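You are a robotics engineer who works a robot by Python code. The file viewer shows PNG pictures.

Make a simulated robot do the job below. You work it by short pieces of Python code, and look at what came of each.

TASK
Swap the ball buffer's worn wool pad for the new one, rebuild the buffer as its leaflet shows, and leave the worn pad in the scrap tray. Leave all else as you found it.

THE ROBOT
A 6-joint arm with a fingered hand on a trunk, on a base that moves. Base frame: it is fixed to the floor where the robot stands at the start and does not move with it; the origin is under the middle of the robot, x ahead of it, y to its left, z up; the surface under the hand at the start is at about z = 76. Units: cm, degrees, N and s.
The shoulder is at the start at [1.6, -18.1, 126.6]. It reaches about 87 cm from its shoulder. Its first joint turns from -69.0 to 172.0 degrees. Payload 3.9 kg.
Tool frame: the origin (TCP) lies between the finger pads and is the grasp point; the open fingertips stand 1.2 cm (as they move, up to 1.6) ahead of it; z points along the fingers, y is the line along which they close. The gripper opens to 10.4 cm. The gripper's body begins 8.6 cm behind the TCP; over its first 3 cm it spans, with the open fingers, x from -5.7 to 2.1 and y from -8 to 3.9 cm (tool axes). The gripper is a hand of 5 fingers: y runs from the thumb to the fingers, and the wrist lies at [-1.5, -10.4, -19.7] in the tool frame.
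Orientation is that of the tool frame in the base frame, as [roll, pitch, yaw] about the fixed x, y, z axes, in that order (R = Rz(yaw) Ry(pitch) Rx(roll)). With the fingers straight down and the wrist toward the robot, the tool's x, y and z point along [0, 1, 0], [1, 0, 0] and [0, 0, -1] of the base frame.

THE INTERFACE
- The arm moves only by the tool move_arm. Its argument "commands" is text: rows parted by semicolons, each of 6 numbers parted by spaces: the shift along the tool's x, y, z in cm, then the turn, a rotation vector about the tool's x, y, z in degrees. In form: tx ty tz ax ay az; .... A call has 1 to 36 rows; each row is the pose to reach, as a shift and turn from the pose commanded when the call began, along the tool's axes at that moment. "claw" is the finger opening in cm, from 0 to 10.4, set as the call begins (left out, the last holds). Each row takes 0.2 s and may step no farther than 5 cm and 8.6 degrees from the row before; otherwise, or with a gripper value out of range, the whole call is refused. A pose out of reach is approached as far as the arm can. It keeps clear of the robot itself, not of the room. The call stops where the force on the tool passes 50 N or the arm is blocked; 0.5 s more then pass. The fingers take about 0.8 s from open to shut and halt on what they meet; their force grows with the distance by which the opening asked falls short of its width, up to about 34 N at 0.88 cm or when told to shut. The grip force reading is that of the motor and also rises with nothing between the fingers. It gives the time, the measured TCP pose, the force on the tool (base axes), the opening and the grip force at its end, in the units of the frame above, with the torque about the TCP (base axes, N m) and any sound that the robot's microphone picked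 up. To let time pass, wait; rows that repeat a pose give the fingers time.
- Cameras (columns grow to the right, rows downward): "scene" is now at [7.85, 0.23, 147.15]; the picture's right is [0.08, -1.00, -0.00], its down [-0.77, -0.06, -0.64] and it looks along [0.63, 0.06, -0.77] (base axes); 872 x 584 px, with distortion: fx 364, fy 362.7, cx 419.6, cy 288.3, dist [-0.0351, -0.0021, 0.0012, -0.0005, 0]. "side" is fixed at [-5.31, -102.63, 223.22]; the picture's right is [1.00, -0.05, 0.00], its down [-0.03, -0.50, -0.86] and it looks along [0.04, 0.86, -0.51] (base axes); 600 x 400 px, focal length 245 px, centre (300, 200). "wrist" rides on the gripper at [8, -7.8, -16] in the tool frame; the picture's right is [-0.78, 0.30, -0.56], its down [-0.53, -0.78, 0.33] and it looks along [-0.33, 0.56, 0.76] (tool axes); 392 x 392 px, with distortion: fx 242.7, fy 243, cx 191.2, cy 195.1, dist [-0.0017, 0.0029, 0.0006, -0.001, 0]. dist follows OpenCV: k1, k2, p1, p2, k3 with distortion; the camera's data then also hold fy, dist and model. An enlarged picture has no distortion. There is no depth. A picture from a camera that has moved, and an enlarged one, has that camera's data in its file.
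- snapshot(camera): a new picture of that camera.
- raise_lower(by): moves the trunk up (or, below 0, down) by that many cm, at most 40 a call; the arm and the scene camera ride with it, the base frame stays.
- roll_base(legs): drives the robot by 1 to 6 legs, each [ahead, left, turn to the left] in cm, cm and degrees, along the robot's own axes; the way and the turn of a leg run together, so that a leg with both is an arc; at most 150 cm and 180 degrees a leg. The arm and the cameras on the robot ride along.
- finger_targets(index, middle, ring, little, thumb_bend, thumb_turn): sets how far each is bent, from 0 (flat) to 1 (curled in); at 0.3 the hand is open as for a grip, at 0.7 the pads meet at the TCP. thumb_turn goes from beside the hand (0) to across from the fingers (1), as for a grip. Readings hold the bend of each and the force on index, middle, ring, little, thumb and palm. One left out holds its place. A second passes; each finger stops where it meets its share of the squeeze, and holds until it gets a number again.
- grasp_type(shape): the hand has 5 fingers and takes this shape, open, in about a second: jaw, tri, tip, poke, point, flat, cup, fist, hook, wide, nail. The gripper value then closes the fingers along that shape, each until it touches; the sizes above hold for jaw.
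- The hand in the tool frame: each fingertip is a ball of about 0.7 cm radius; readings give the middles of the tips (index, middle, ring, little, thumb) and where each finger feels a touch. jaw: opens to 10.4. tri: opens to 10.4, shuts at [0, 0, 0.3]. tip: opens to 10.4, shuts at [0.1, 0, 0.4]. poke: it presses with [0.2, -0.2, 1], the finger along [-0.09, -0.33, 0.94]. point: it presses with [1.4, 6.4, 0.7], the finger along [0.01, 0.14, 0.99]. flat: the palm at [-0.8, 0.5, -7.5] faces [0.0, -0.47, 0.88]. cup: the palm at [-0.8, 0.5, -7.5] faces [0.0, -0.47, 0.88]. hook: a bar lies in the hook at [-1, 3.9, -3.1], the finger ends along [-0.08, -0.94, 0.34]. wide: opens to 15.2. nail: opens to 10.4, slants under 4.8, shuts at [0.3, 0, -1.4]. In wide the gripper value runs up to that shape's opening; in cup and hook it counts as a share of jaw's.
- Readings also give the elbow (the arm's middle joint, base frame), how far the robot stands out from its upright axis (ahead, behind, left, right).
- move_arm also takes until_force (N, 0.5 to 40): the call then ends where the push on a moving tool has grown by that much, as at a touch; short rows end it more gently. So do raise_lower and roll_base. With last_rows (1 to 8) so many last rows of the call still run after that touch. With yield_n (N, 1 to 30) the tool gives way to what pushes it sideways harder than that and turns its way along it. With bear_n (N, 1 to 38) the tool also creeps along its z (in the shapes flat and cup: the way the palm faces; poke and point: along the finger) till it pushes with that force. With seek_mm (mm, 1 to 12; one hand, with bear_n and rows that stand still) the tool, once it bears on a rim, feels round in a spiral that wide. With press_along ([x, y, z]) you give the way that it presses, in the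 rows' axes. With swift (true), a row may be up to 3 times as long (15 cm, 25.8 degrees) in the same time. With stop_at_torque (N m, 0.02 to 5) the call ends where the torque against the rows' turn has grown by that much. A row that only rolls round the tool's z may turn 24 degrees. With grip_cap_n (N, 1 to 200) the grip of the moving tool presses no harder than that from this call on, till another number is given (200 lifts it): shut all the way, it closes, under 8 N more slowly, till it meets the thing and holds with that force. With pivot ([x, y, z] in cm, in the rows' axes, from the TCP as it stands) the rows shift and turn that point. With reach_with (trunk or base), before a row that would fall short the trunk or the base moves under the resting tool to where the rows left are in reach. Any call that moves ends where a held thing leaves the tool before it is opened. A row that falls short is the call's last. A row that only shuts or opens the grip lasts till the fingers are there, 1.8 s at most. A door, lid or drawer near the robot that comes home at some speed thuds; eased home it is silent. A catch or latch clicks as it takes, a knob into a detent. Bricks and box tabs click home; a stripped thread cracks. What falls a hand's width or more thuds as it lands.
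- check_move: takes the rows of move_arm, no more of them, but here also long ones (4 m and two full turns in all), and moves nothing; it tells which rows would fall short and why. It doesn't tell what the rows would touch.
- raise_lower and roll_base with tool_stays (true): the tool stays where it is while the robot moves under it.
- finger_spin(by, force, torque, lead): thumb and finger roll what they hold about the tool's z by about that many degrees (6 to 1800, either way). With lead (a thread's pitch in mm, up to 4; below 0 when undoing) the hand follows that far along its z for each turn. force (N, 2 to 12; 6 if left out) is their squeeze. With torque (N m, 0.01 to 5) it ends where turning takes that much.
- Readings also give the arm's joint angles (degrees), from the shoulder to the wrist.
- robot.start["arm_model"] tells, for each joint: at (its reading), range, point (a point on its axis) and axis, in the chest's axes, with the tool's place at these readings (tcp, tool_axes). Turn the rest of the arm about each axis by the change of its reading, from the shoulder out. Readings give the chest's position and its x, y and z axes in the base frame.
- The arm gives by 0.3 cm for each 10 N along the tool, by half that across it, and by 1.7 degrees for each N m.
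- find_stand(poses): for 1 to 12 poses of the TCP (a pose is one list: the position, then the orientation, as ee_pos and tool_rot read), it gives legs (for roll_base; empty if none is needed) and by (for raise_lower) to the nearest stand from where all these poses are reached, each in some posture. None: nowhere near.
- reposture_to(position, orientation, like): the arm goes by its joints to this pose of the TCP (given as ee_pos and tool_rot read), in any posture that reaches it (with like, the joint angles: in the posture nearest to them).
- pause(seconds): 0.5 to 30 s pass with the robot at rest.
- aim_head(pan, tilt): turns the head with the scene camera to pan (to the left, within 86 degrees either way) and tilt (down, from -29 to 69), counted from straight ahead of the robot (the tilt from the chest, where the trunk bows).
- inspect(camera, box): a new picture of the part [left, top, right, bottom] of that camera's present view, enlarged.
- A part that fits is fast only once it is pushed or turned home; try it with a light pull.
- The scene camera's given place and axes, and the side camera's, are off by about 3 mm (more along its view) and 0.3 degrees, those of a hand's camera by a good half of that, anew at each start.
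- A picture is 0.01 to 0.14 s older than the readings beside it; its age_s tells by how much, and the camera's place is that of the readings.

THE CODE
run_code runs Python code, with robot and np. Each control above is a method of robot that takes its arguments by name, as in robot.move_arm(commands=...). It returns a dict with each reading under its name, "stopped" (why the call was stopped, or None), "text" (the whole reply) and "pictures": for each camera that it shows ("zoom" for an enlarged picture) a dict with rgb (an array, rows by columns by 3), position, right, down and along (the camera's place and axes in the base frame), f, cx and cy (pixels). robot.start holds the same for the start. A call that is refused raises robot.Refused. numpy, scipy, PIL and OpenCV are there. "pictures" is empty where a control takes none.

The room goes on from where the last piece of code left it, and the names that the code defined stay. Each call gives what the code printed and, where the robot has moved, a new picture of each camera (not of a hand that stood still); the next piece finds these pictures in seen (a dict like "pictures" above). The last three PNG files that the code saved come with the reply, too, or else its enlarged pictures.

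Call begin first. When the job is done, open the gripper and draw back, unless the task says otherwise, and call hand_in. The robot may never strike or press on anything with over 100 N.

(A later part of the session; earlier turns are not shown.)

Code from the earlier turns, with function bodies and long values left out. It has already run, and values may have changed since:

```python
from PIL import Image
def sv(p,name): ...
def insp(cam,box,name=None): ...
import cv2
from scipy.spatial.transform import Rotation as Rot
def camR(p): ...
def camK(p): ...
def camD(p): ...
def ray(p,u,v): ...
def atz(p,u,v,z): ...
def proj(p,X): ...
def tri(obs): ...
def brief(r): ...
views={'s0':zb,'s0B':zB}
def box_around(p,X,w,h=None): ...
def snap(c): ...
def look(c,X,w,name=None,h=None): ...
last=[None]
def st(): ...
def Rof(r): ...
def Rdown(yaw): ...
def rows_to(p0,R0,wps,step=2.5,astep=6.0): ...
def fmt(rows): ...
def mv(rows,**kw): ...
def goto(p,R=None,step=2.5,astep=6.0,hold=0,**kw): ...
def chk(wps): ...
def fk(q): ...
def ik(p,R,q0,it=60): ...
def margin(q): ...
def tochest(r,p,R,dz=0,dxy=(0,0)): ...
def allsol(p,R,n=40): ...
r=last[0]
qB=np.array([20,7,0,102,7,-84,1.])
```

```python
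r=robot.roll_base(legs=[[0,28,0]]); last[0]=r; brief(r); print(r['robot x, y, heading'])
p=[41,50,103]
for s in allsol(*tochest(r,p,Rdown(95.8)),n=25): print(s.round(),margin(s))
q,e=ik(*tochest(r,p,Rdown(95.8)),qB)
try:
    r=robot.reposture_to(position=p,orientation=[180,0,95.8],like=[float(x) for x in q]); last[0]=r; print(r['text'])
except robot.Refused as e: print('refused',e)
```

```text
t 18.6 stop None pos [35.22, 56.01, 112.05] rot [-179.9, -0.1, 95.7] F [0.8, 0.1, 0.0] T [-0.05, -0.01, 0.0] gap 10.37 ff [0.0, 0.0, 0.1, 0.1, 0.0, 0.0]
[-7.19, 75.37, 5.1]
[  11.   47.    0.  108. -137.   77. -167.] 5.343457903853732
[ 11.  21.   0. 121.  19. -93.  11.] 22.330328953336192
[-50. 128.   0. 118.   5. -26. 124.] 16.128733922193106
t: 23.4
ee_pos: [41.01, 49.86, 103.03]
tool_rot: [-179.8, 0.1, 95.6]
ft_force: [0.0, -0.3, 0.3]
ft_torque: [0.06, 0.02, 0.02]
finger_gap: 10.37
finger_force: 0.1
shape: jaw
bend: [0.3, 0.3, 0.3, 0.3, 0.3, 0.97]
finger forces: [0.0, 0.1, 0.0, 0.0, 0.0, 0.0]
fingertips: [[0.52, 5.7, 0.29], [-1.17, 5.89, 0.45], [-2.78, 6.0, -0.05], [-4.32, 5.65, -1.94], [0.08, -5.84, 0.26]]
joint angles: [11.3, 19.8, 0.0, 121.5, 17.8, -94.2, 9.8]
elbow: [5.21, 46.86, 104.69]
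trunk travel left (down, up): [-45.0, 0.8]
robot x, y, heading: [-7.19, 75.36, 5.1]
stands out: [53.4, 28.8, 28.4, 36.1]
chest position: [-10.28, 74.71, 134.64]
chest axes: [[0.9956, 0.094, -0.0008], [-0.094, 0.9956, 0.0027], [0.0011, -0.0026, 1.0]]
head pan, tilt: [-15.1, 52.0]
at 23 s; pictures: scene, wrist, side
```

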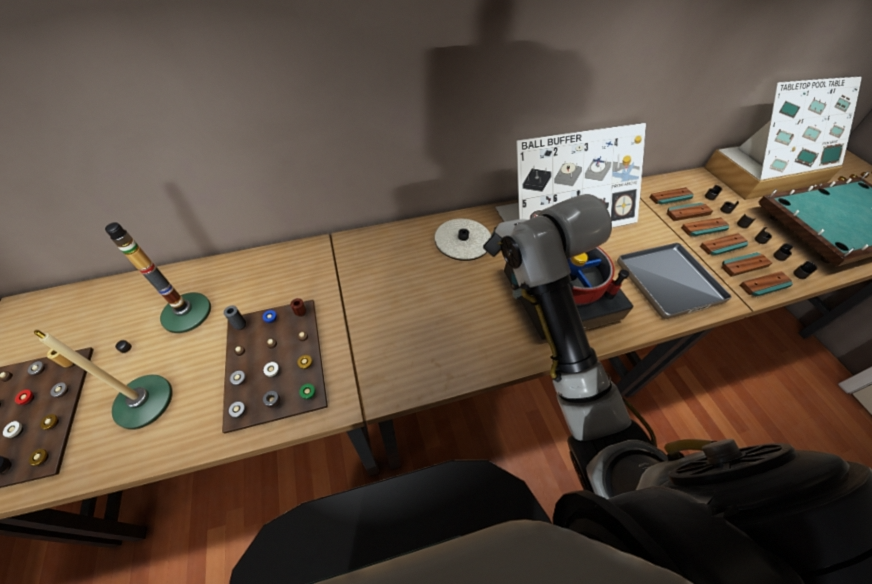

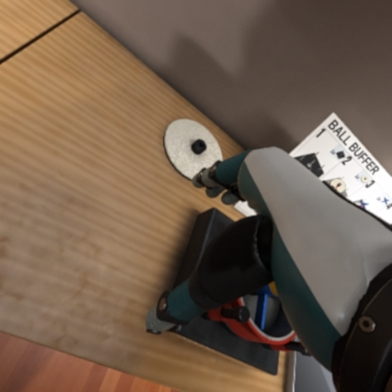

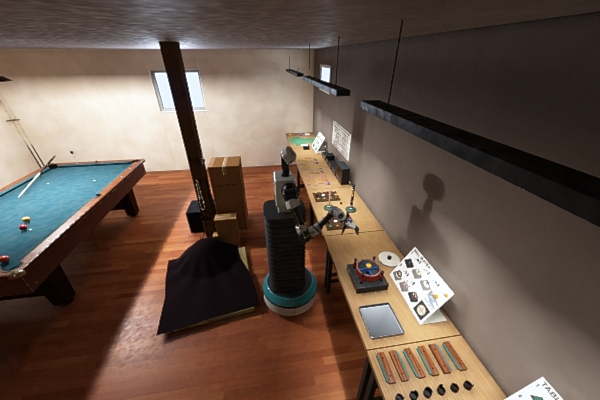

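```python
r=goto([50,56,92],Rdown(110)); brief(r); print(r['joint angles'])
robot.aim_head(pan=-22,tilt=52)
def claw(c,n=3,**kw): return mv([np.zeros(6)]*n,claw=c,**kw)
def shape(s):
    r=robot.grasp_type(shape=s); last[0]=r; return r
for s,nm in (('tri','a.png'),('tip','b.png'),('nail','c.png')):
    r=shape(s); print(s,r['finger_gap'],r['fingertips'],r['bend'])
    for c in (6,4.5,3.4,2.3,1.0):
        r=claw(c,4); print('  ',c,r['finger_gap'],r['fingertips'],r['bend'])
        if c==3.4:
            a=look('scene',np.array(r['ee_pos'])+[0,0,4],110)['rgb']; b=snap('wrist')['rgb']; 
            Image.fromarray(np.hstack([a,cv2.resize(b,(a.shape[0],a.shape[0]))])).save(nm)
```

```text
t 25.3 stop None pos [50.11, 56.36, 91.85] rot [179.9, 0.1, 110.2] F [0.0, 0.1, -0.3] T [-0.02, -0.02, 0.01] gap 10.37 ff [0.0, 0.0, 0.0, 0.0, 0.0, 0.0]
[21.4, 6.1, 0.0, 88.7, 15.3, -74.0, -14.6]
tri 10.24 [[0.84, 5.78, 0.27], [-0.92, 5.94, 0.42], [-2.5, -0.72, -4.96], [-3.66, -0.93, -5.57], [0.08, -5.84, 0.26]] [0.31, 0.3, 0.91, 0.92, 0.3, 0.97]
   6 5.99 [[0.74, 3.7, 0.4], [-0.9, 3.7, 0.4], [-2.47, -0.7, -5.5], [-3.6, -0.86, -6.12], [0.03, -3.86, 0.3]] [0.47, 0.47, 0.95, 0.96, 0.47, 0.99]
   4.5 4.41 [[0.79, 2.93, 0.41], [-0.89, 3.04, 0.39], [-2.47, -0.7, -5.5], [-3.6, -0.86, -6.12], [-0.02, -3.05, 0.33]] [0.53, 0.53, 0.95, 0.96, 0.55, 1.0]
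   3.4 3.5 [[0.8, 2.42, 0.41], [-0.9, 2.33, 0.35], [-2.47, -0.7, -5.5], [-3.6, -0.86, -6.12], [0.08, -2.52, 0.29]] [0.57, 0.57, 0.95, 0.96, 0.56, 1.0]
   2.3 2.15 [[0.83, 1.86, 0.38], [-0.9, 1.89, 0.43], [-2.47, -0.7, -5.5], [-3.6, -0.86, -6.12], [-0.02, -1.91, 0.26]] [0.61, 0.61, 0.95, 0.96, 0.62, 1.0]
   1.0 0.87 [[0.82, 1.23, 0.36], [-0.92, 1.16, 0.34], [-2.43, -0.8, -5.51], [-3.6, -0.86, -6.12], [0.02, -1.22, 0.32]] [0.66, 0.66, 0.95, 0.96, 0.67, 1.0]
tip 9.92 [[0.02, 5.75, 0.22], [-0.83, -0.29, -4.62], [-2.43, -0.8, -5.51], [-3.6, -0.86, -6.12], [0.02, -5.9, 0.2]] [0.31, 0.92, 0.95, 0.96, 0.33, 0.97]
   6 6.19 [[0.01, 3.68, 0.37], [-0.97, -0.46, -4.8], [-2.52, -0.73, -5.47], [-3.69, -0.82, -6.07], [0.01, -3.78, 0.31]] [0.46, 0.93, 0.95, 0.96, 0.46, 1.0]
   4.5 4.5 [[0.02, 3.04, 0.41], [-0.97, -0.46, -4.8], [-2.52, -0.73, -5.47], [-3.63, -0.71, -6.21], [0.01, -3.14, 0.28]] [0.52, 0.93, 0.95, 0.96, 0.53, 1.0]
   3.4 3.45 [[-0.01, 2.37, 0.38], [-0.97, -0.46, -4.8], [-2.52, -0.73, -5.47], [-3.63, -0.71, -6.21], [-0.07, -2.48, 0.27]] [0.56, 0.93, 0.95, 0.96, 0.56, 1.0]
   2.3 2.46 [[0.01, 1.82, 0.43], [-0.97, -0.46, -4.8], [-2.52, -0.73, -5.47], [-3.63, -0.71, -6.21], [0.0, -2.01, 0.24]] [0.61, 0.93, 0.95, 0.96, 0.61, 1.0]
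   1.0 0.92 [[0.12, 1.2, 0.44], [-0.97, -0.46, -4.8], [-2.52, -0.78, -5.51], [-3.63, -0.71, -6.21], [-0.04, -1.26, 0.34]] [0.65, 0.93, 0.95, 0.96, 0.66, 1.0]
nail 9.63 [[-0.06, 5.61, 0.34], [-0.97, -0.46, -4.8], [-2.52, -0.78, -5.51], [-3.63, -0.71, -6.21], [0.03, -5.79, 0.21]] [0.32, 0.93, 0.95, 0.96, 0.33, 0.98]
   6 5.97 [[0.01, 3.72, -0.55], [-0.97, -0.46, -4.8], [-2.52, -0.78, -5.51], [-3.63, -0.71, -6.21], [0.02, -3.84, -0.55]] [0.5, 0.93, 0.95, 0.96, 0.38, 1.0]
   4.5 4.52 [[0.07, 3.02, -1.37], [-0.97, -0.46, -4.8], [-2.48, -0.73, -5.52], [-3.62, -0.87, -6.16], [0.08, -2.96, -1.5]] [0.61, 0.93, 0.95, 0.96, 0.4, 1.0]
   3.4 3.34 [[0.17, 2.43, -1.38], [-0.97, -0.46, -4.8], [-2.48, -0.73, -5.52], [-3.7, -0.76, -6.2], [0.18, -2.49, -1.51]] [0.69, 0.93, 0.95, 0.96, 0.49, 1.0]
   2.3 2.2 [[0.28, 1.94, -1.38], [-0.97, -0.46, -4.8], [-2.48, -0.73, -5.52], [-3.52, -0.81, -6.22], [0.21, -1.92, -1.47]] [0.72, 0.93, 0.95, 0.96, 0.5, 1.0]
   1.0 0.94 [[0.46, 1.23, -1.24], [-0.97, -0.46, -4.8], [-2.48, -0.73, -5.52], [-3.66, -0.82, -6.08], [0.32, -1.36, -1.51]] [0.74, 0.93, 0.95, 0.96, 0.5, 1.0]
at 54 s; pictures: scene, wrist, side, a.png, b.png, c.png
```

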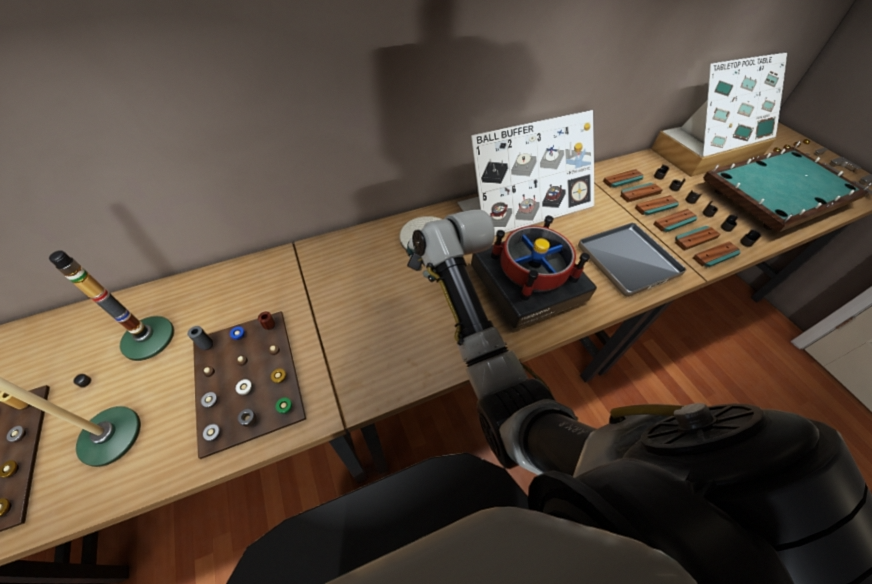

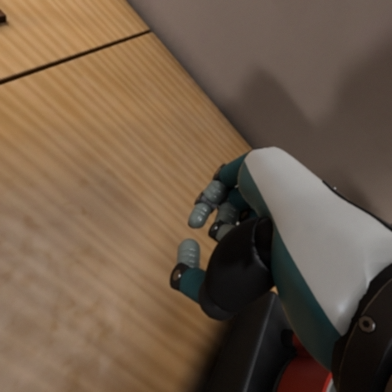

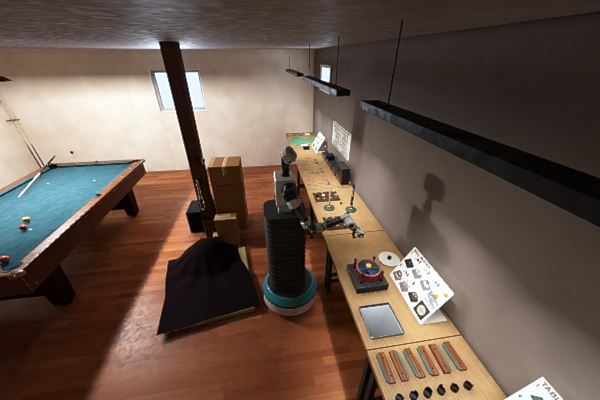

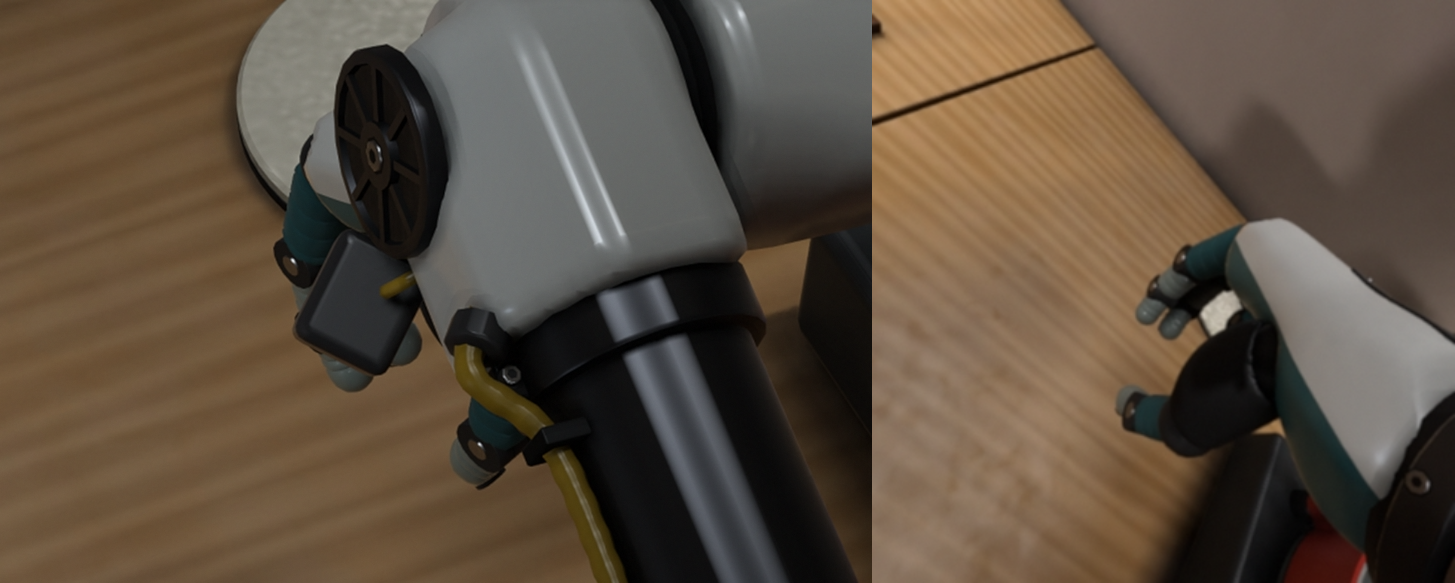

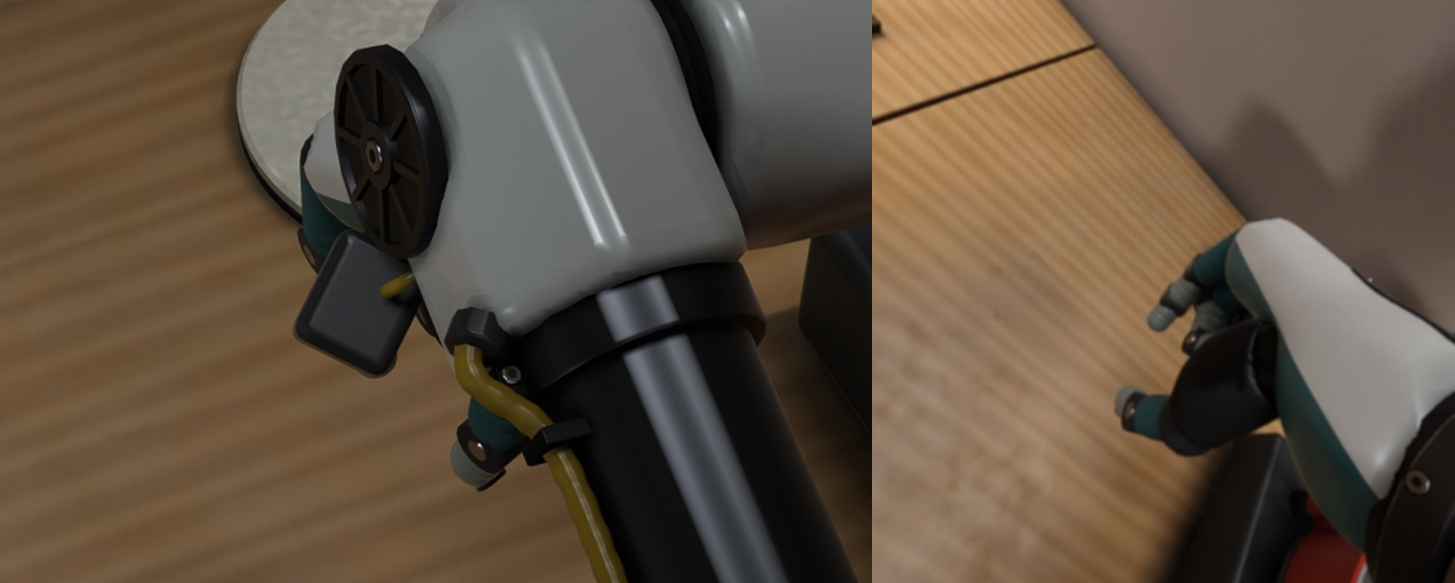

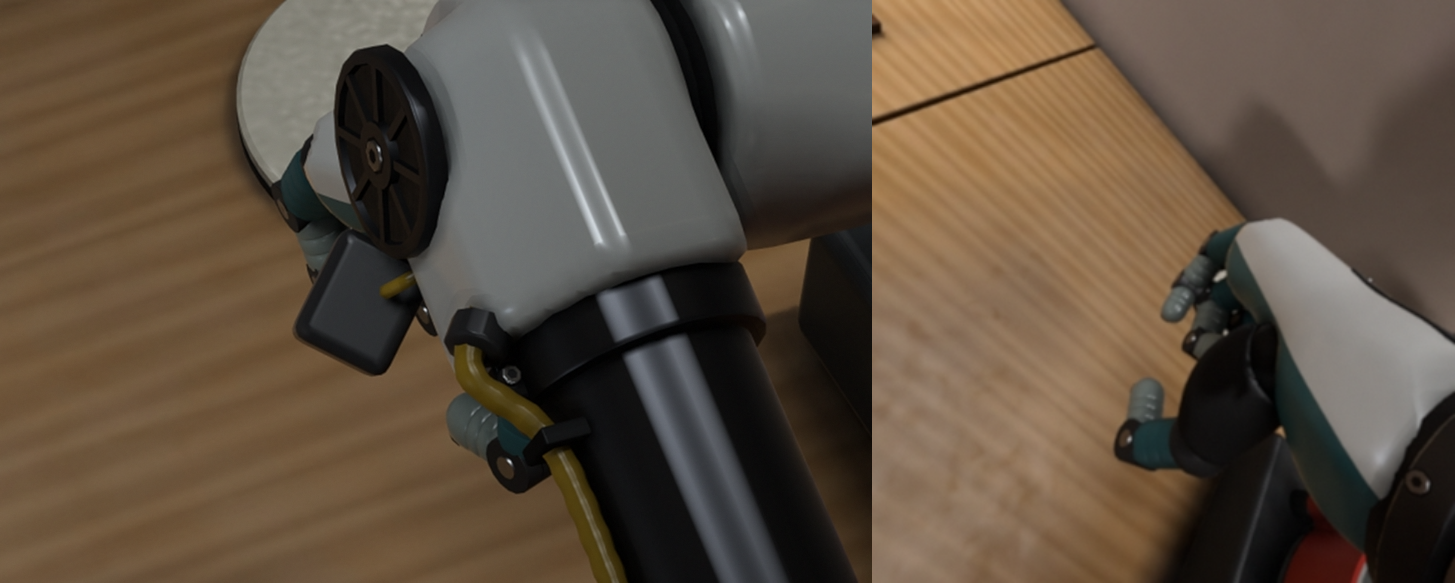

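```python
shape('tri'); claw(4.5)
r=goto([47,52,103],Rdown(100))
def roll(legs,**kw):
    r=robot.roll_base(legs=legs,**kw); last[0]=r
    if r['stopped']: print('STOP',r['stopped'])
    return r
TH=5.8
def stand(b,a=-53.3):
    # drive so that the robot's middle is at table coords (a,b)
    r=last[0]; x,y,h=r['robot x, y, heading']; T=W(a,b,0)
    d=Rot.from_euler('z',-h,degrees=True).apply([T[0]-x,T[1]-y,0])
    return roll([[float(d[0]),float(d[1]),float(TH-h)]])
C0=np.array([50.85,26.0,0]); 
def W(a,b,z):
    t=np.radians(TH); return np.array([C0[0]+a*np.cos(t)-b*np.sin(t),C0[1]+a*np.sin(t)+b*np.cos(t),z])
def T(p):
    t=np.radians(TH); d=np.array(p)-C0; return np.array([d[0]*np.cos(t)+d[1]*np.sin(t),-d[0]*np.sin(t)+d[1]*np.cos(t),p[2]])
x,y,h=last[0]['robot x, y, heading']; print(T([x,y,0]), T([0.04,-0.38,0]))
r=stand(38); print(r['robot x, y, heading'],r['ee_pos'])
def hires(cam,X,w,n=2,h=None):
    p=snap(cam); H,Wd=p['rgb'].shape[:2]
    h=h or w*H/Wd
    b=box_around(p,X,w,h); tiles=[]
    for i in range(n):
        for j in range(n):
            tw=(b[2]-b[0])/n; th=(b[3]-b[1])/n
            bb=[max(0,int(b[0]+j*tw-2)),max(0,int(b[1]+i*th-2)),min(Wd,int(b[0]+(j+1)*tw+3)),min(H,int(b[1]+(i+1)*th+3))]
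            tiles.append(insp(cam,bb))
    f=np.mean([t['f'] for t in tiles])
    x0=min(-t['cx']/t['f'] for t in tiles);x1=max((t['rgb'].shape[1]-1-t['cx'])/t['f'] for t in tiles)
    y0=min(-t['cy']/t['f'] for t in tiles);y1=max((t['rgb'].shape[0]-1-t['cy'])/t['f'] for t in tiles)
    cx=-x0*f;cy=-y0*f;Wo=int((x1-x0)*f);Ho=int((y1-y0)*f);out=np.zeros((Ho,Wo,3),np.uint8)
    for t in tiles:
        s=f/t['f'];M=np.array([[s,0,cx-s*t['cx']],[0,s,cy-s*t['cy']]])
        im=cv2.warpAffine(t['rgb'],M,(Wo,Ho),flags=cv2.INTER_CUBIC,borderMode=cv2.BORDER_REPLICATE);m=cv2.warpAffine(np.ones(t['rgb'].shape[:2],np.uint8),M,(Wo,Ho),flags=cv2.INTER_NEAREST)>0
        out[m]=im[m]
    q={k:tiles[0][k] for k in ('position','right','down','along')};q.update(rgb=out,f=f,cx=cx,cy=cy,ee=np.array(last[0]['ee_pos']),R=Rof(last[0]),cam=cam);return q
r=goto(W(-8,-12,101),Rdown(100),hold=3); brief(r); st()
views['w1']=hires('wrist',W(0,0,88),220,3); sv(views['w1'],'a.png'); print(views['w1']['rgb'].shape,views['w1']['f'])
```

```text
[-52.75  54.97   0.  ] [-53.22 -21.11   0.  ]
[-5.72, 58.07, 6.2] [48.79, 35.78, 102.76]
t 62.8 stop None pos [44.33, 13.24, 101.1] rot [179.9, -0.3, 100.2] F [0.3, 0.8, 0.5] T [0.0, 0.02, -0.02] gap 4.4 ff [0.0, 0.0, 0.1, 0.0, 0.0, 0.0]
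(1125, 1118, 3) 1212.1333333333332
at 63 s; pictures: scene, wrist, side, a.png
```

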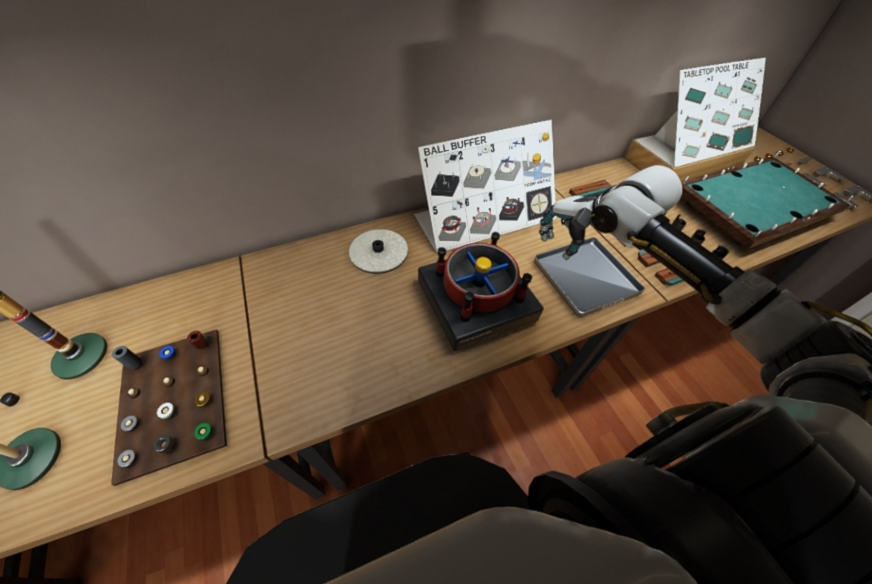

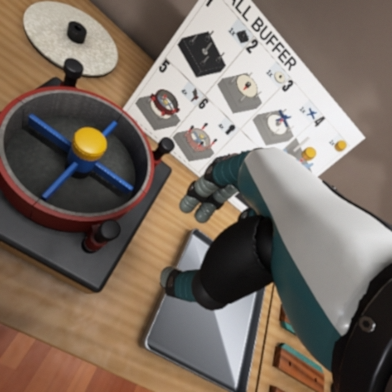

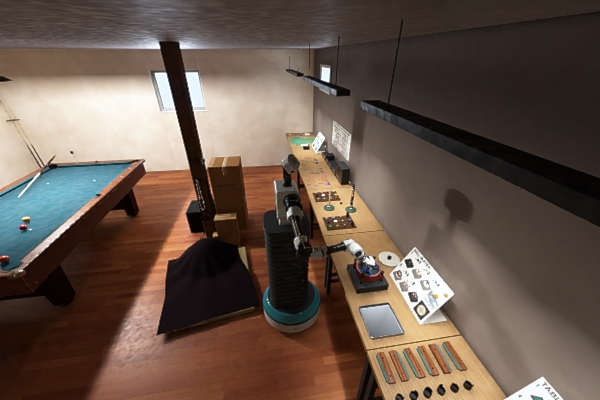

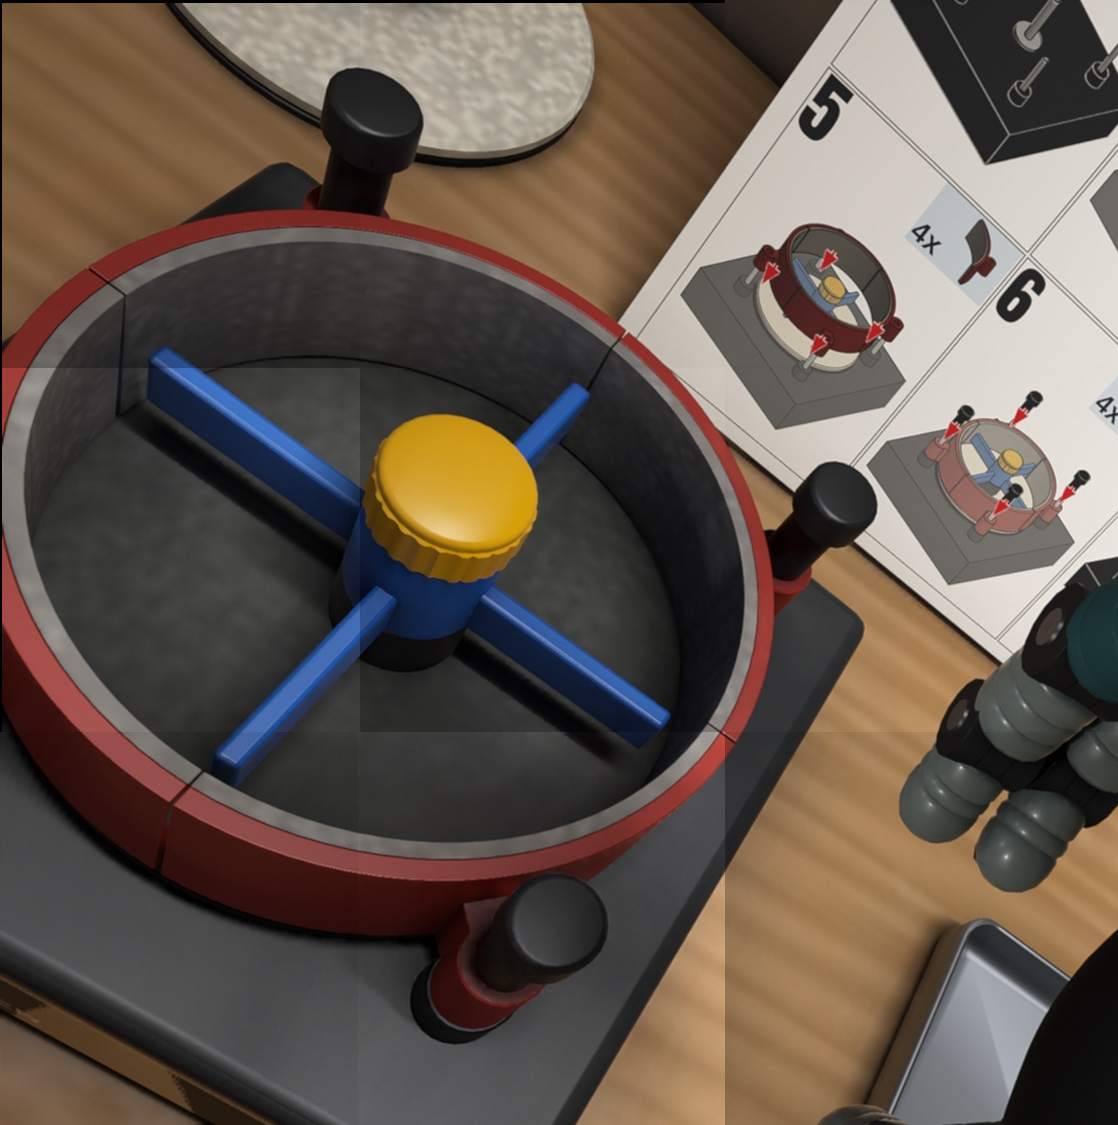

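```python
def view_pose(X,yaw,dist,uv=(130,130)):
    R=Rdown(yaw); cp=np.array([8,-7.8,-16.]); 
    Rc=np.array([[-0.78,0.30,-0.56],[-0.53,-0.78,0.33],[-0.33,0.56,0.76]]).T
    d=Rc@np.array([(uv[0]-191)/243,(uv[1]-195)/243,1]); d/=np.linalg.norm(d)
    return np.array(X)-R@(cp+d*dist),R
for nm,yaw,fn in (('w2',62,'a.png'),('w3',138,'b.png'),('w4',95,'c.png')):
    p,R=view_pose(W(0,0,88),yaw,34,(110,170) if nm!='w4' else (105,280)); print(p,T(p))
    print(chk([(p,R)])[:200])
```

```text
[ 38.92  23.84 101.26] [-12.08  -0.94 101.26]
every row is in reach
fingertips at the last pose, as now bent (base frame): [[41.7, 23.3, 100.8], [40.9, 21.8, 100.8], [37.0, 22.1, 106.7], [36.3, 21.2, 107.4], [36.0, 25.4, 100.9]]
[ 50.06  13.91 101.26] [ -2.01 -11.95 101.26]
every row is in reach
fingertips at the last pose, as now bent (base frame): [[51.2, 16.7, 100.8], [52.5, 15.5, 100.8], [51.2, 11.8, 106.7], [52.0, 11.0, 107.4], [47.8, 11.7, 100.9]]
[ 53.18  25.5  104.75] [  2.27  -0.73 104.75]
every row is in reach
fingertips at the last pose, as now bent (base frame): [[55.8, 26.6, 104.2], [56.0, 24.9, 104.2], [52.5, 23.1, 110.2], [52.5, 22.0, 110.9], [49.9, 25.3, 104.3]]
at 63 s; pictures: scene, wrist, side
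```

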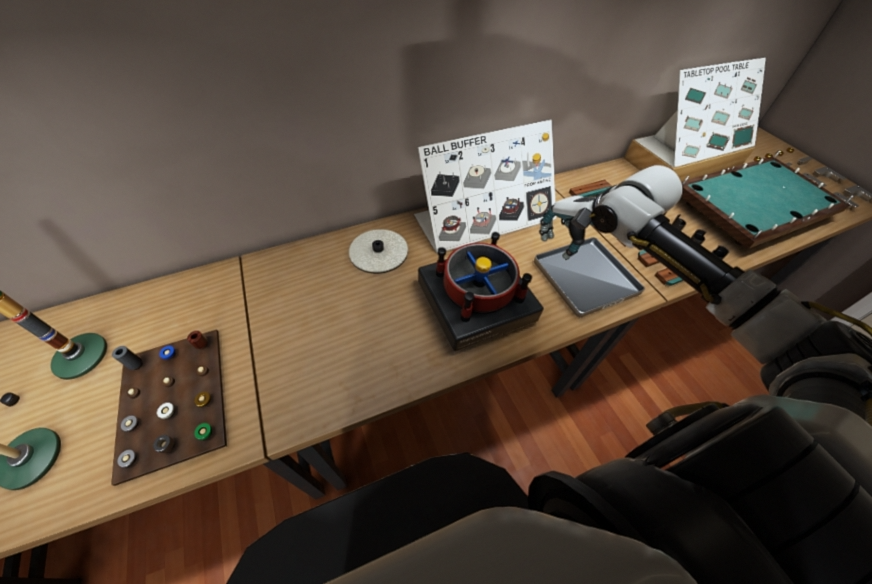

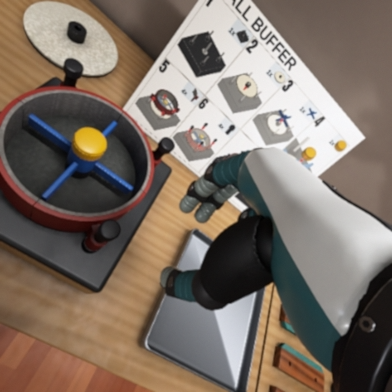

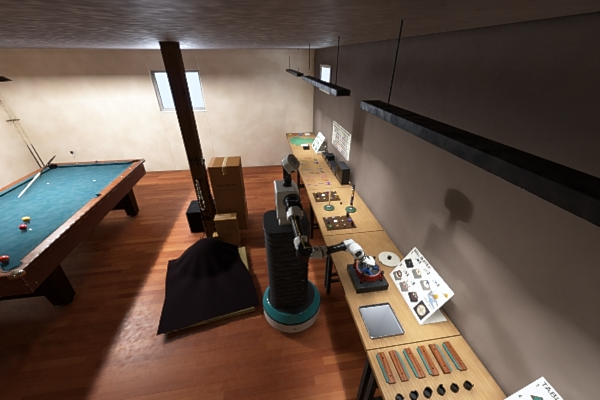

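```python
for nm,yaw,fn in (('w3',138,'b.png'),('w4',95,'c.png'),('w2',62,'a.png')):
    p,R=view_pose(W(0,0,88),yaw,34,(110,170) if nm!='w4' else (105,280))
    r=goto(p,R,hold=3); st(); brief(last[0]); 
    views[nm]=hires('wrist',W(0,0,88),210,3); sv(views[nm],fn)
```

```text
t 65.9 stop None pos [49.94, 13.98, 101.29] rot [-179.8, -0.2, 137.6] F [-0.3, -0.5, 0.2] T [-0.01, 0.01, -0.02] gap 4.4 ff [0.1, 0.0, 0.0, 0.1, 0.0, 0.0]
t 68.7 stop None pos [53.04, 25.61, 104.65] rot [179.9, 0.4, 95.2] F [0.3, 0.3, 0.8] T [0.02, 0.02, 0.01] gap 4.4 ff [0.1, 0.1, 0.1, 0.0, 0.0, 0.0]
t 71.8 stop None pos [38.82, 23.77, 101.39] rot [179.7, -0.4, 61.8] F [0.1, 0.4, -0.4] T [0.01, 0.0, 0.01] gap 4.4 ff [0.1, 0.0, 0.0, 0.0, 0.0, 0.1]
at 72 s; pictures: scene, wrist, side, b.png, c.png, a.png
```

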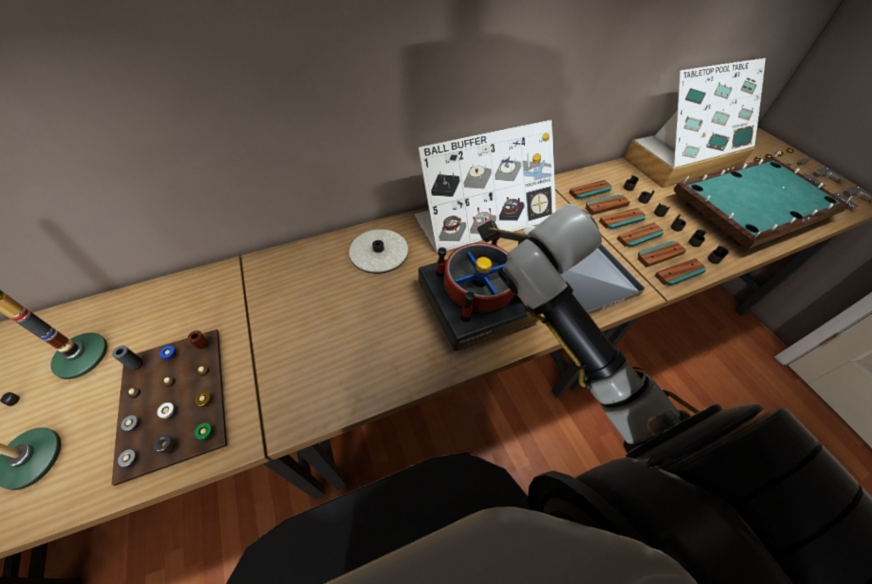

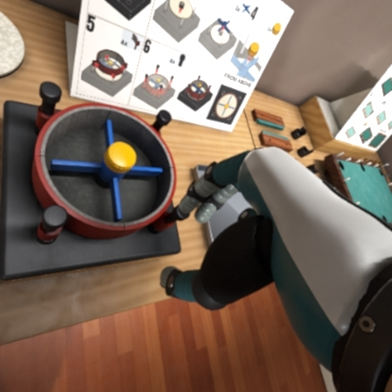

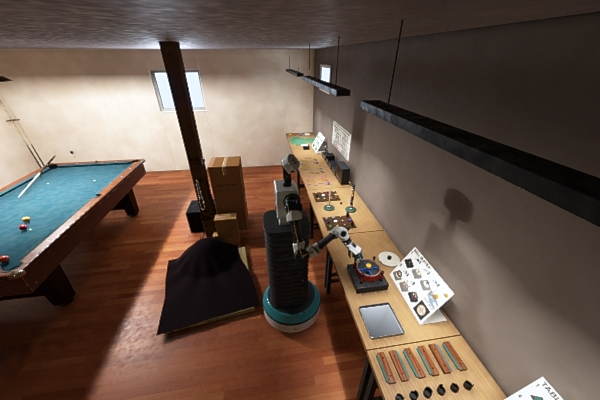

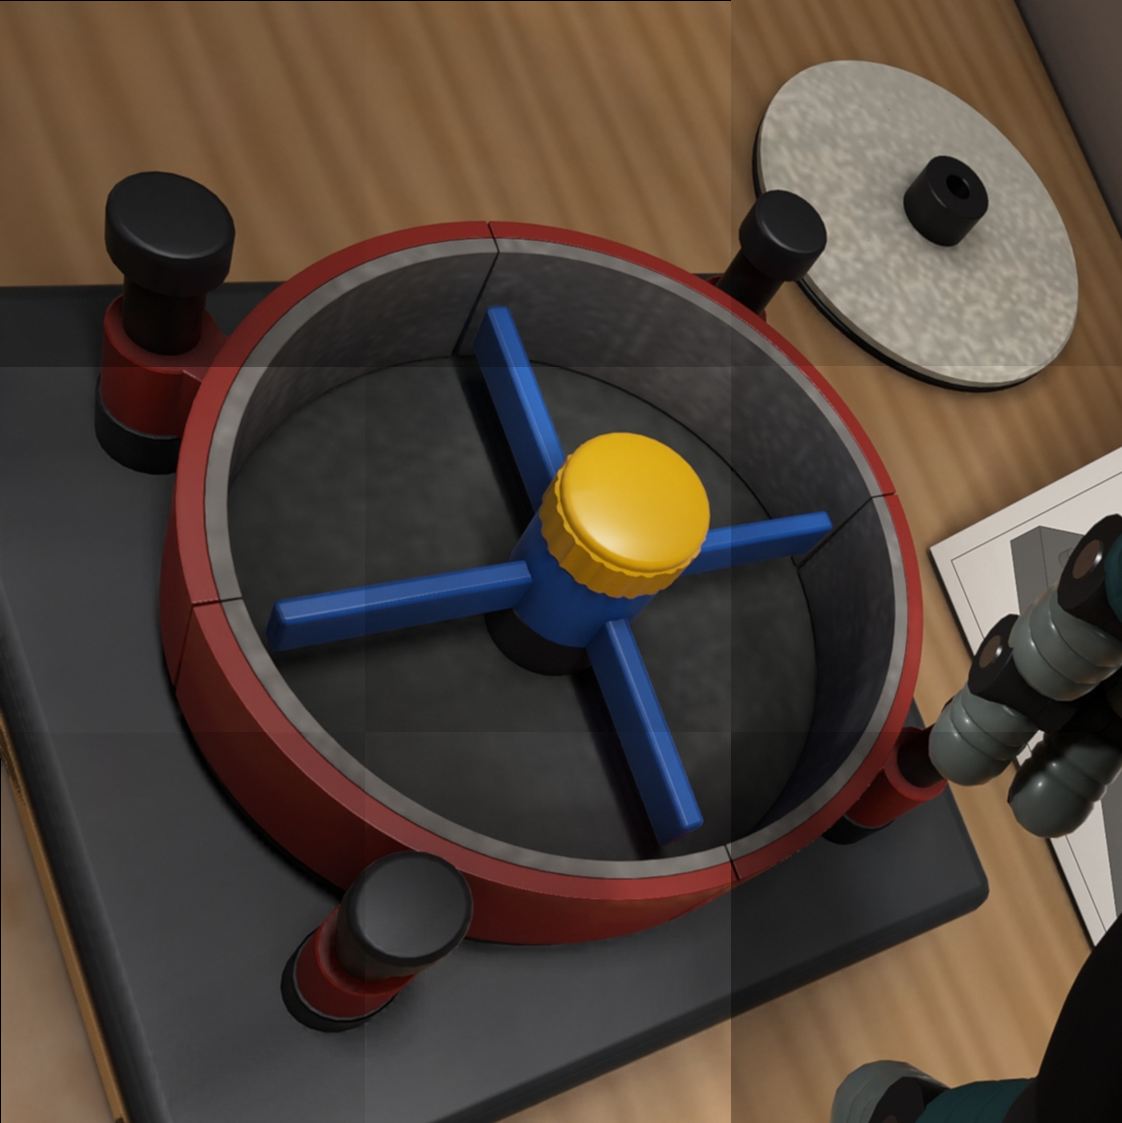

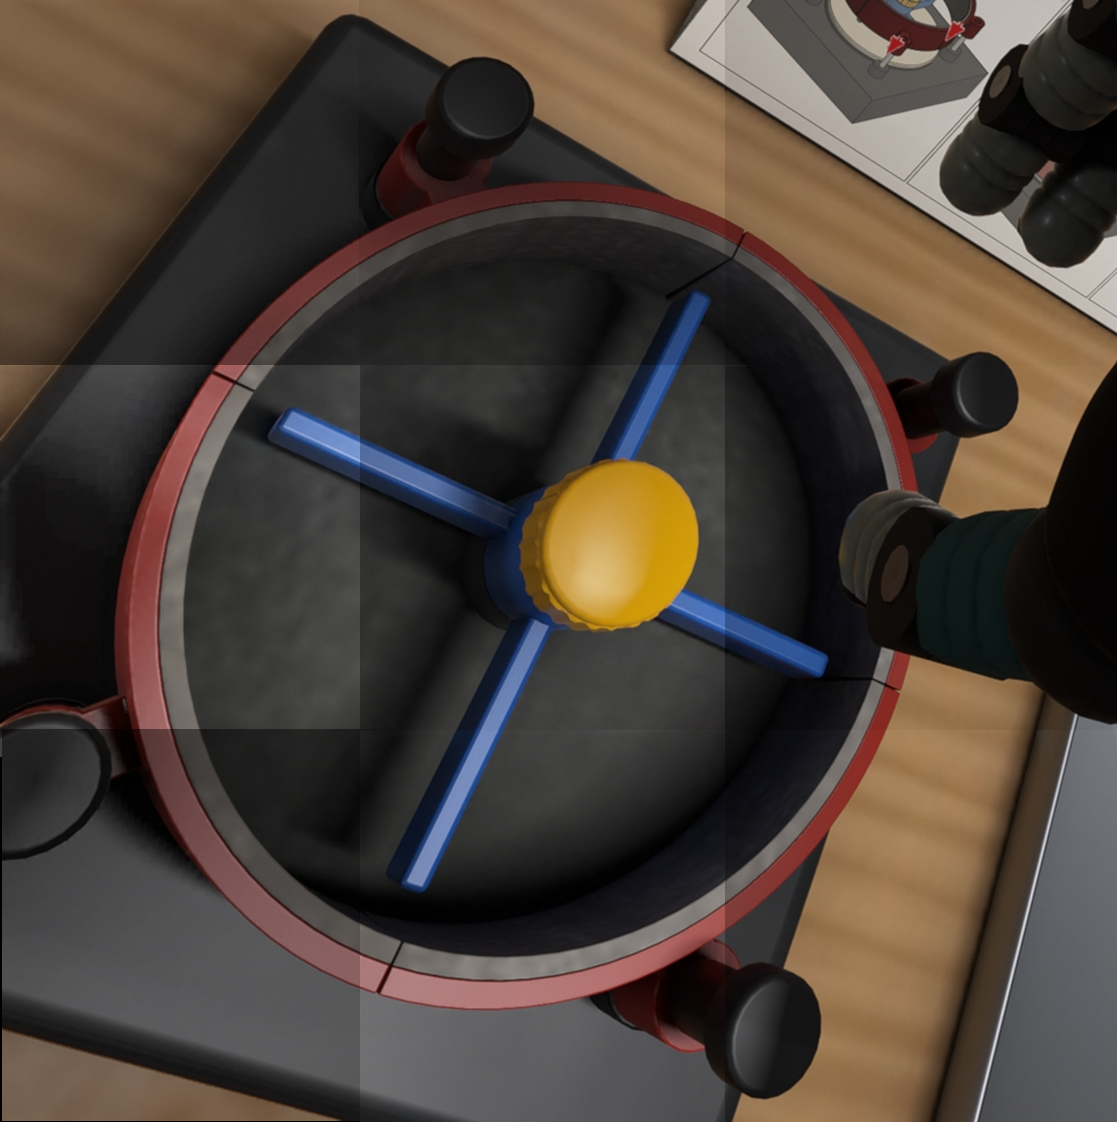

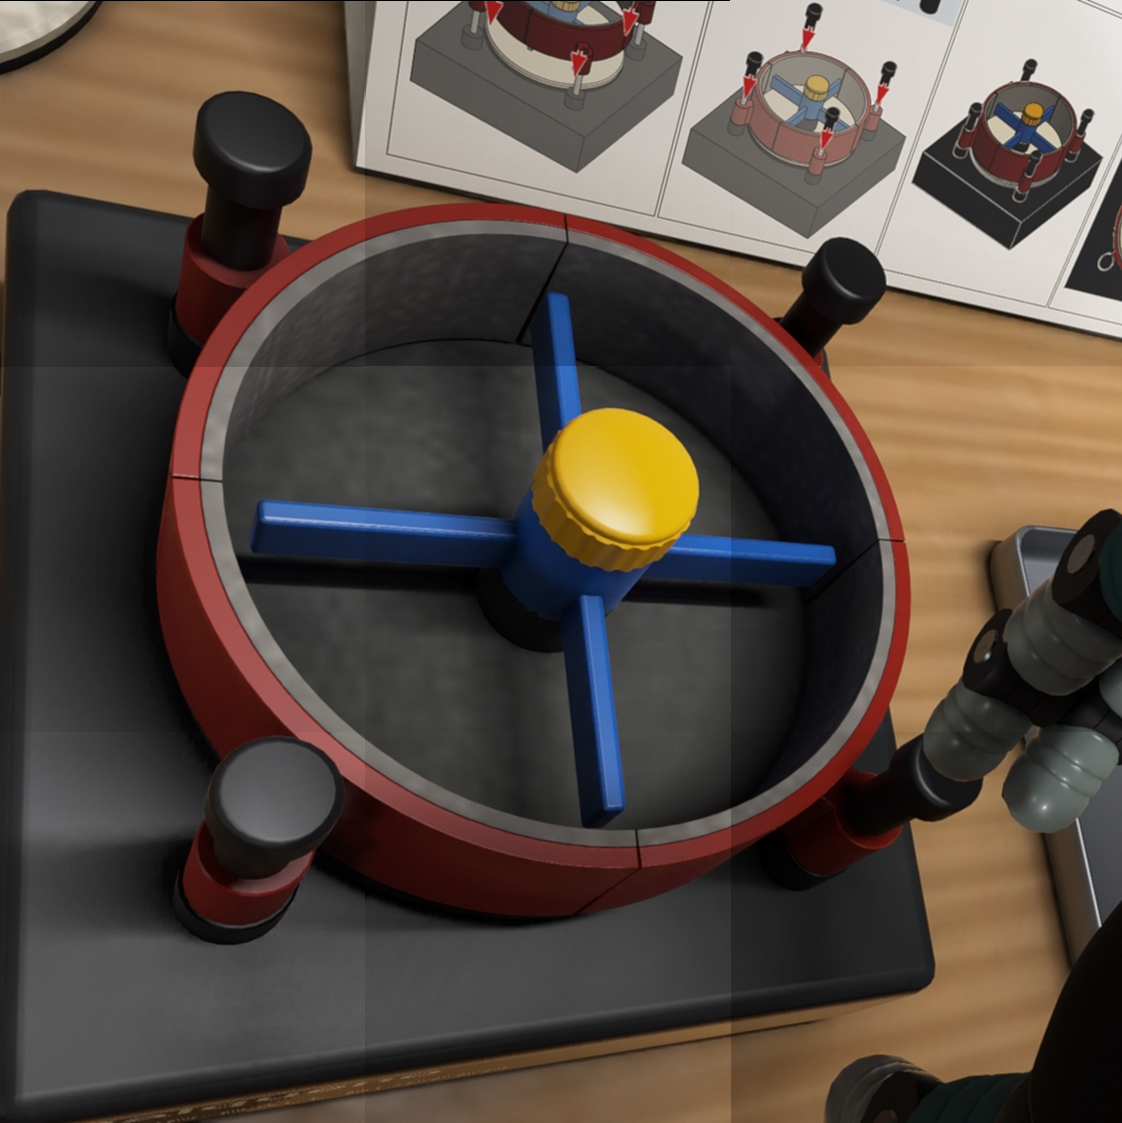

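```python
from scipy.optimize import least_squares
OB={'w1':dict(Lo=(90,268),Li=(125,295),Bo=(624,334),Bi=(614,347),Ro=(734,740),Ri=(710,724),Fo=(173,805),Fi=(203,772),BL=(372,105),BR=(837,497),FR=(553,922),nut=(457,482)),
'w3':dict(Lo=(488,222),Li=(498,252),Bo=(894,493),Bi=(872,497),Ro=(739,879),Ri=(727,846),Fo=(192,604),Fi=(242,599),FL=(171,215),BL=(789,224),FR=(412,906),nut=(635,502)),
'w4':dict(Lo=(213,372),Li=(252,390),Bo=(745,232),Bi=(734,258),Ro=(899,689),Ri=(872,679),Fo=(379,993),Fi=(402,941),BL=(487,98),BR=(984,392),FR=(770,1032),nut=(621,543)),
'w2':dict(Lo=(173,477),Li=(222,481),Bo=(565,214),Bi=(567,242),Ro=(903,541),Ri=(878,540),Fo=(640,868),Fi=(636,830),BL=(253,133),BR=(850,268),FL=(278,794),nut=(625,475))}
names=sorted({k for v in OB.values() for k in v})
X0={}
for k in names:
    X,e=tri([(views[v],*OB[v][k]) for v in OB if k in OB[v]]); X0[k]=X; print(k,X,T(X),e)
for v in OB:
    p=views[v]; print(v,p['R'].T@(p['position']-p['ee']), Rot.from_matrix(p['R'].T@camR(p)).as_rotvec(degrees=True))
def corr(p,he,pv=np.zeros(6)):
    q=dict(p);R=camR(p);pos=np.array(p['position'])+R@he[:3];R=R@Rot.from_rotvec(np.radians(he[3:])).as_matrix()
    if np.any(pv):
        Rv=Rot.from_rotvec(np.radians(pv[3:])).as_matrix();pos=p['ee']+Rv@(pos-p['ee'])+pv[:3];R=Rv@R
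    q.update(position=pos,right=R[:,0],down=R[:,1],along=R[:,2]);return q
def res(x):
    he=x[:6];out=[he[:3]/0.17,he[3:]/0.17];n=len(OB)
    for i,v in enumerate(OB):
        pv=x[6+6*i:12+6*i];q=corr(views[v],he,pv);out+=[pv[:3]/0.03,pv[3:]/0.06]
        for k,uv in OB[v].items():
            j=names.index(k);out.append((proj(q,x[6+6*n+3*j:9+6*n+3*j])-uv)/(1.2 if len(k)==2 and k[1] in 'oi' else 3))
    return np.concatenate(out)
x0=np.r_[np.zeros(6+6*len(OB)),np.concatenate([X0[k] for k in names])]
s=least_squares(res,x0);print('cost',s.cost,len(s.fun));print('he',s.x[:6]);print(s.x[6:30].reshape(4,6))
cov=np.linalg.inv(s.jac.T@s.jac);print('sd',np.sqrt(np.diag(cov))[[0,1,2,3,4,5,30,31,32]])
for j,k in enumerate(names): X0[k]=s.x[30+3*j:33+3*j];print(k,X0[k],T(X0[k]))
HE=s.x[:6].copy()
```

```text
BL [57.74 33.67 92.18] [ 7.63  6.93 92.18] [0.02, 0.01, 0.04, 0.03]
BR [59.12 19.18 92.24] [ 7.54 -7.62 92.24] [0.06, 0.05, 0.09]
Bi [59.08 26.39 90.18] [ 8.23 -0.44 90.18] [0.11, 0.03, 0.06, 0.09]
Bo [59.86 26.49 90.17] [ 9.01 -0.42 90.17] [0.03, 0.04, 0.04, 0.03]
FL [43.17 32.18 92.22] [-7.02  6.93 92.22] [0.03, 0.03]
FR [44.69 17.66 92.07] [-6.97 -7.68 92.07] [0.01, 0.05, 0.06]
Fi [43.36 24.81 90.06] [-7.57 -0.43 90.06] [0.03, 0.02, 0.05, 0.01]
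Fo [42.49 24.72 90.11] [-8.45 -0.43 90.11] [0.06, 0.03, 0.02, 0.03]
Li [50.41 33.49 90.12] [ 0.32  7.5  90.12] [0.05, 0.02, 0.05, 0.02]
Lo [50.34 34.32 90.13] [ 0.33  8.33 90.13] [0.07, 0.03, 0.05, 0.04]
Ri [52.05 17.71 90.07] [ 0.36 -8.37 90.07] [0.08, 0.06, 0.09, 0.05]
Ro [52.16 16.92 90.09] [ 0.38 -9.16 90.09] [0.07, 0.04, 0.06, 0.03]
nut [51.19 25.64 92.16] [ 0.3  -0.39 92.16] [0.04, 0.03, 0.06, 0.05]
w1 [  8.12  -7.76 -16.21] [-38.9   38.63 143.57]
w3 [  7.97  -7.6  -16.08] [-38.77  38.48 143.53]
w4 [  7.91  -7.66 -16.05] [-38.61  38.52 143.65]
w2 [  8.11  -7.65 -16.06] [-38.48  38.5  143.5 ]
cost 20.44090684049423 126
he [-0.01 -0.05  0.02  0.05  0.02 -0.11]
[[-0.02  0.02 -0.01  0.01  0.02  0.02]
 [ 0.01 -0.   -0.02 -0.01 -0.01 -0.  ]
 [ 0.01 -0.    0.01 -0.02 -0.    0.03]
 [ 0.   -0.01  0.01 -0.01 -0.02 -0.03]]
sd [0.11 0.09 0.14 0.11 0.13 0.11 0.09 0.06 0.21]
BL [57.72 33.69 92.24] [ 7.61  6.95 92.24]
BR [59.16 19.23 92.3 ] [ 7.58 -7.58 92.3 ]
Bi [59.08 26.43 90.24] [ 8.24 -0.41 90.24]
Bo [59.86 26.53 90.23] [ 9.02 -0.38 90.23]
FL [43.19 32.16 92.28] [-7.    6.9  92.28]
FR [44.74 17.68 92.11] [-6.92 -7.66 92.11]
Fi [43.39 24.81 90.11] [-7.54 -0.43 90.11]
Fo [42.53 24.72 90.16] [-8.41 -0.43 90.16]
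Li [50.41 33.49 90.18] [ 0.32  7.5  90.18]
Lo [50.34 34.32 90.17] [ 0.33  8.33 90.17]
Ri [52.08 17.75 90.15] [ 0.39 -8.33 90.15]
Ro [52.19 16.96 90.16] [ 0.42 -9.13 90.16]
nut [51.2  25.66 92.22] [ 0.32 -0.37 92.22]
at 72 s; pictures: none, as the robot has not moved
```

```python
C0=np.array([51.2,25.63,0]);TH=6.0
PS=7.28
POST={'FL':(-PS,PS),'FR':(-PS,-PS),'BL':(PS,PS),'BR':(PS,-PS)}
def circ(c,r,z,n=72,a0=0,a1=360):
    t=np.radians(np.linspace(a0,a1,n+1));return np.c_[c[0]+r*np.cos(t),c[1]+r*np.sin(t),np.full(n+1,z)]
def overlay(p,curves,name=None,crop=None,scale=1,gain=1.0,dots=True):
    im=p['rgb'].astype(float)
    im=(255*(im/255)**(1/gain)).astype(np.uint8)
    off=np.zeros(2)
    if crop is not None:
        crop=[int(c) for c in crop];crop[0]=max(crop[0],0);crop[1]=max(crop[1],0)
        im=im[crop[1]:crop[3],crop[0]:crop[2]];off=np.array(crop[:2])
    im=cv2.resize(im,None,fx=scale,fy=scale,interpolation=cv2.INTER_CUBIC) if scale!=1 else im.copy()
    cols=[(0,255,0),(0,255,255),(255,0,255),(255,255,0),(255,128,0),(255,255,255)]
    for i,c in enumerate(curves):
        uv=(np.atleast_2d(proj(p,c))-off+0.5)*scale-0.5
        for u in uv:
            if np.all(np.abs(u)<1e4): cv2.circle(im,(int(u[0]*16),int(u[1]*16)),16,cols[i%6],-1,cv2.LINE_AA,4)
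    if name: Image.fromarray(im).save(name)
    return im
# heights along known vertical lines
def zat(p,u,v,xy):
    o,d=ray(p,u,v);t=((np.array(xy[:2])-o[:2])@d[:2])/(d[:2]@d[:2]);X=o+t*d;return X[2],np.linalg.norm(X[:2]-xy[:2])
print('wall bottom inner',zat(views['w1'],119,415,X0['Li']),zat(views['w3'],455,355,X0['Li']),zat(views['w3'],799,568,X0['Bi']),zat(views['w2'],519,343,X0['Bi']))
print('wall bottom outer',zat(views['w1'],159,872,X0['Fo']),zat(views['w3'],175,685,X0['Fo']),zat(views['w2'],581,913,X0['Fo']))
for k,o in dict(armL=[('w1',160,353),('w3',498,311),('w4',291,420),('w2',261,509)],armF=[('w1',228,757),('w3',280,610),('w4',415,886),('w2',613,808)],armR=[('w1',663,720),('w3',692,825),('w4',823,662),('w2',833,553)],armB=[('w1',581,389),('w3',827,519),('w4',702,297),('w2',558,295)]).items():
    X,e=tri([(views[a],u,v) for a,u,v in o]);print(k,T(X),e)
cur=[]
for k in POST:
    c=W(*POST[k],0);cur+=[circ(c,1.1,92.05,36),circ(c,1.1,91.0,36),circ(c,0.75,88.2,24),circ(c,1.15,88.2,36),circ(c,1.15,85.7,36),circ(c,1.2,84,36)]
cur+=[circ(C0,1.7,91.8,48),circ(C0,1.7,90.5,48),circ(C0,1.6,87,48),circ(C0,1.6,85,48)]
overlay(views['w3'],cur,'a.png',gain=1.5);overlay(views['w2'],cur,'b.png',gain=1.5)
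```

```text
wall bottom inner (np.float64(85.32892545315228), np.float64(0.051059596807905935)) (np.float64(85.34713088584493), np.float64(0.05024582450190768)) (np.float64(85.41662151740752), np.float64(0.10588853601797067)) (np.float64(85.27673215313627), np.float64(0.04389889043084893))
wall bottom outer (np.float64(84.92281604530882), np.float64(0.03177996243084815)) (np.float64(85.37107300169848), np.float64(0.06366707054950929)) (np.float64(85.47013238785915), np.float64(0.15077360762099787))
armL [ 0.05  7.   88.94] [0.05, 0.02, 0.07, 0.08]
armF [-7.04  0.03 88.98] [0.07, 0.01, 0.04, 0.06]
armR [ 0.05 -7.09 88.88] [0.02, 0.03, 0.04, 0.03]
armB [ 7.01 -0.05 89.04] [0.05, 0.03, 0.06, 0.04]
at 72 s; pictures: a.png, b.png
```

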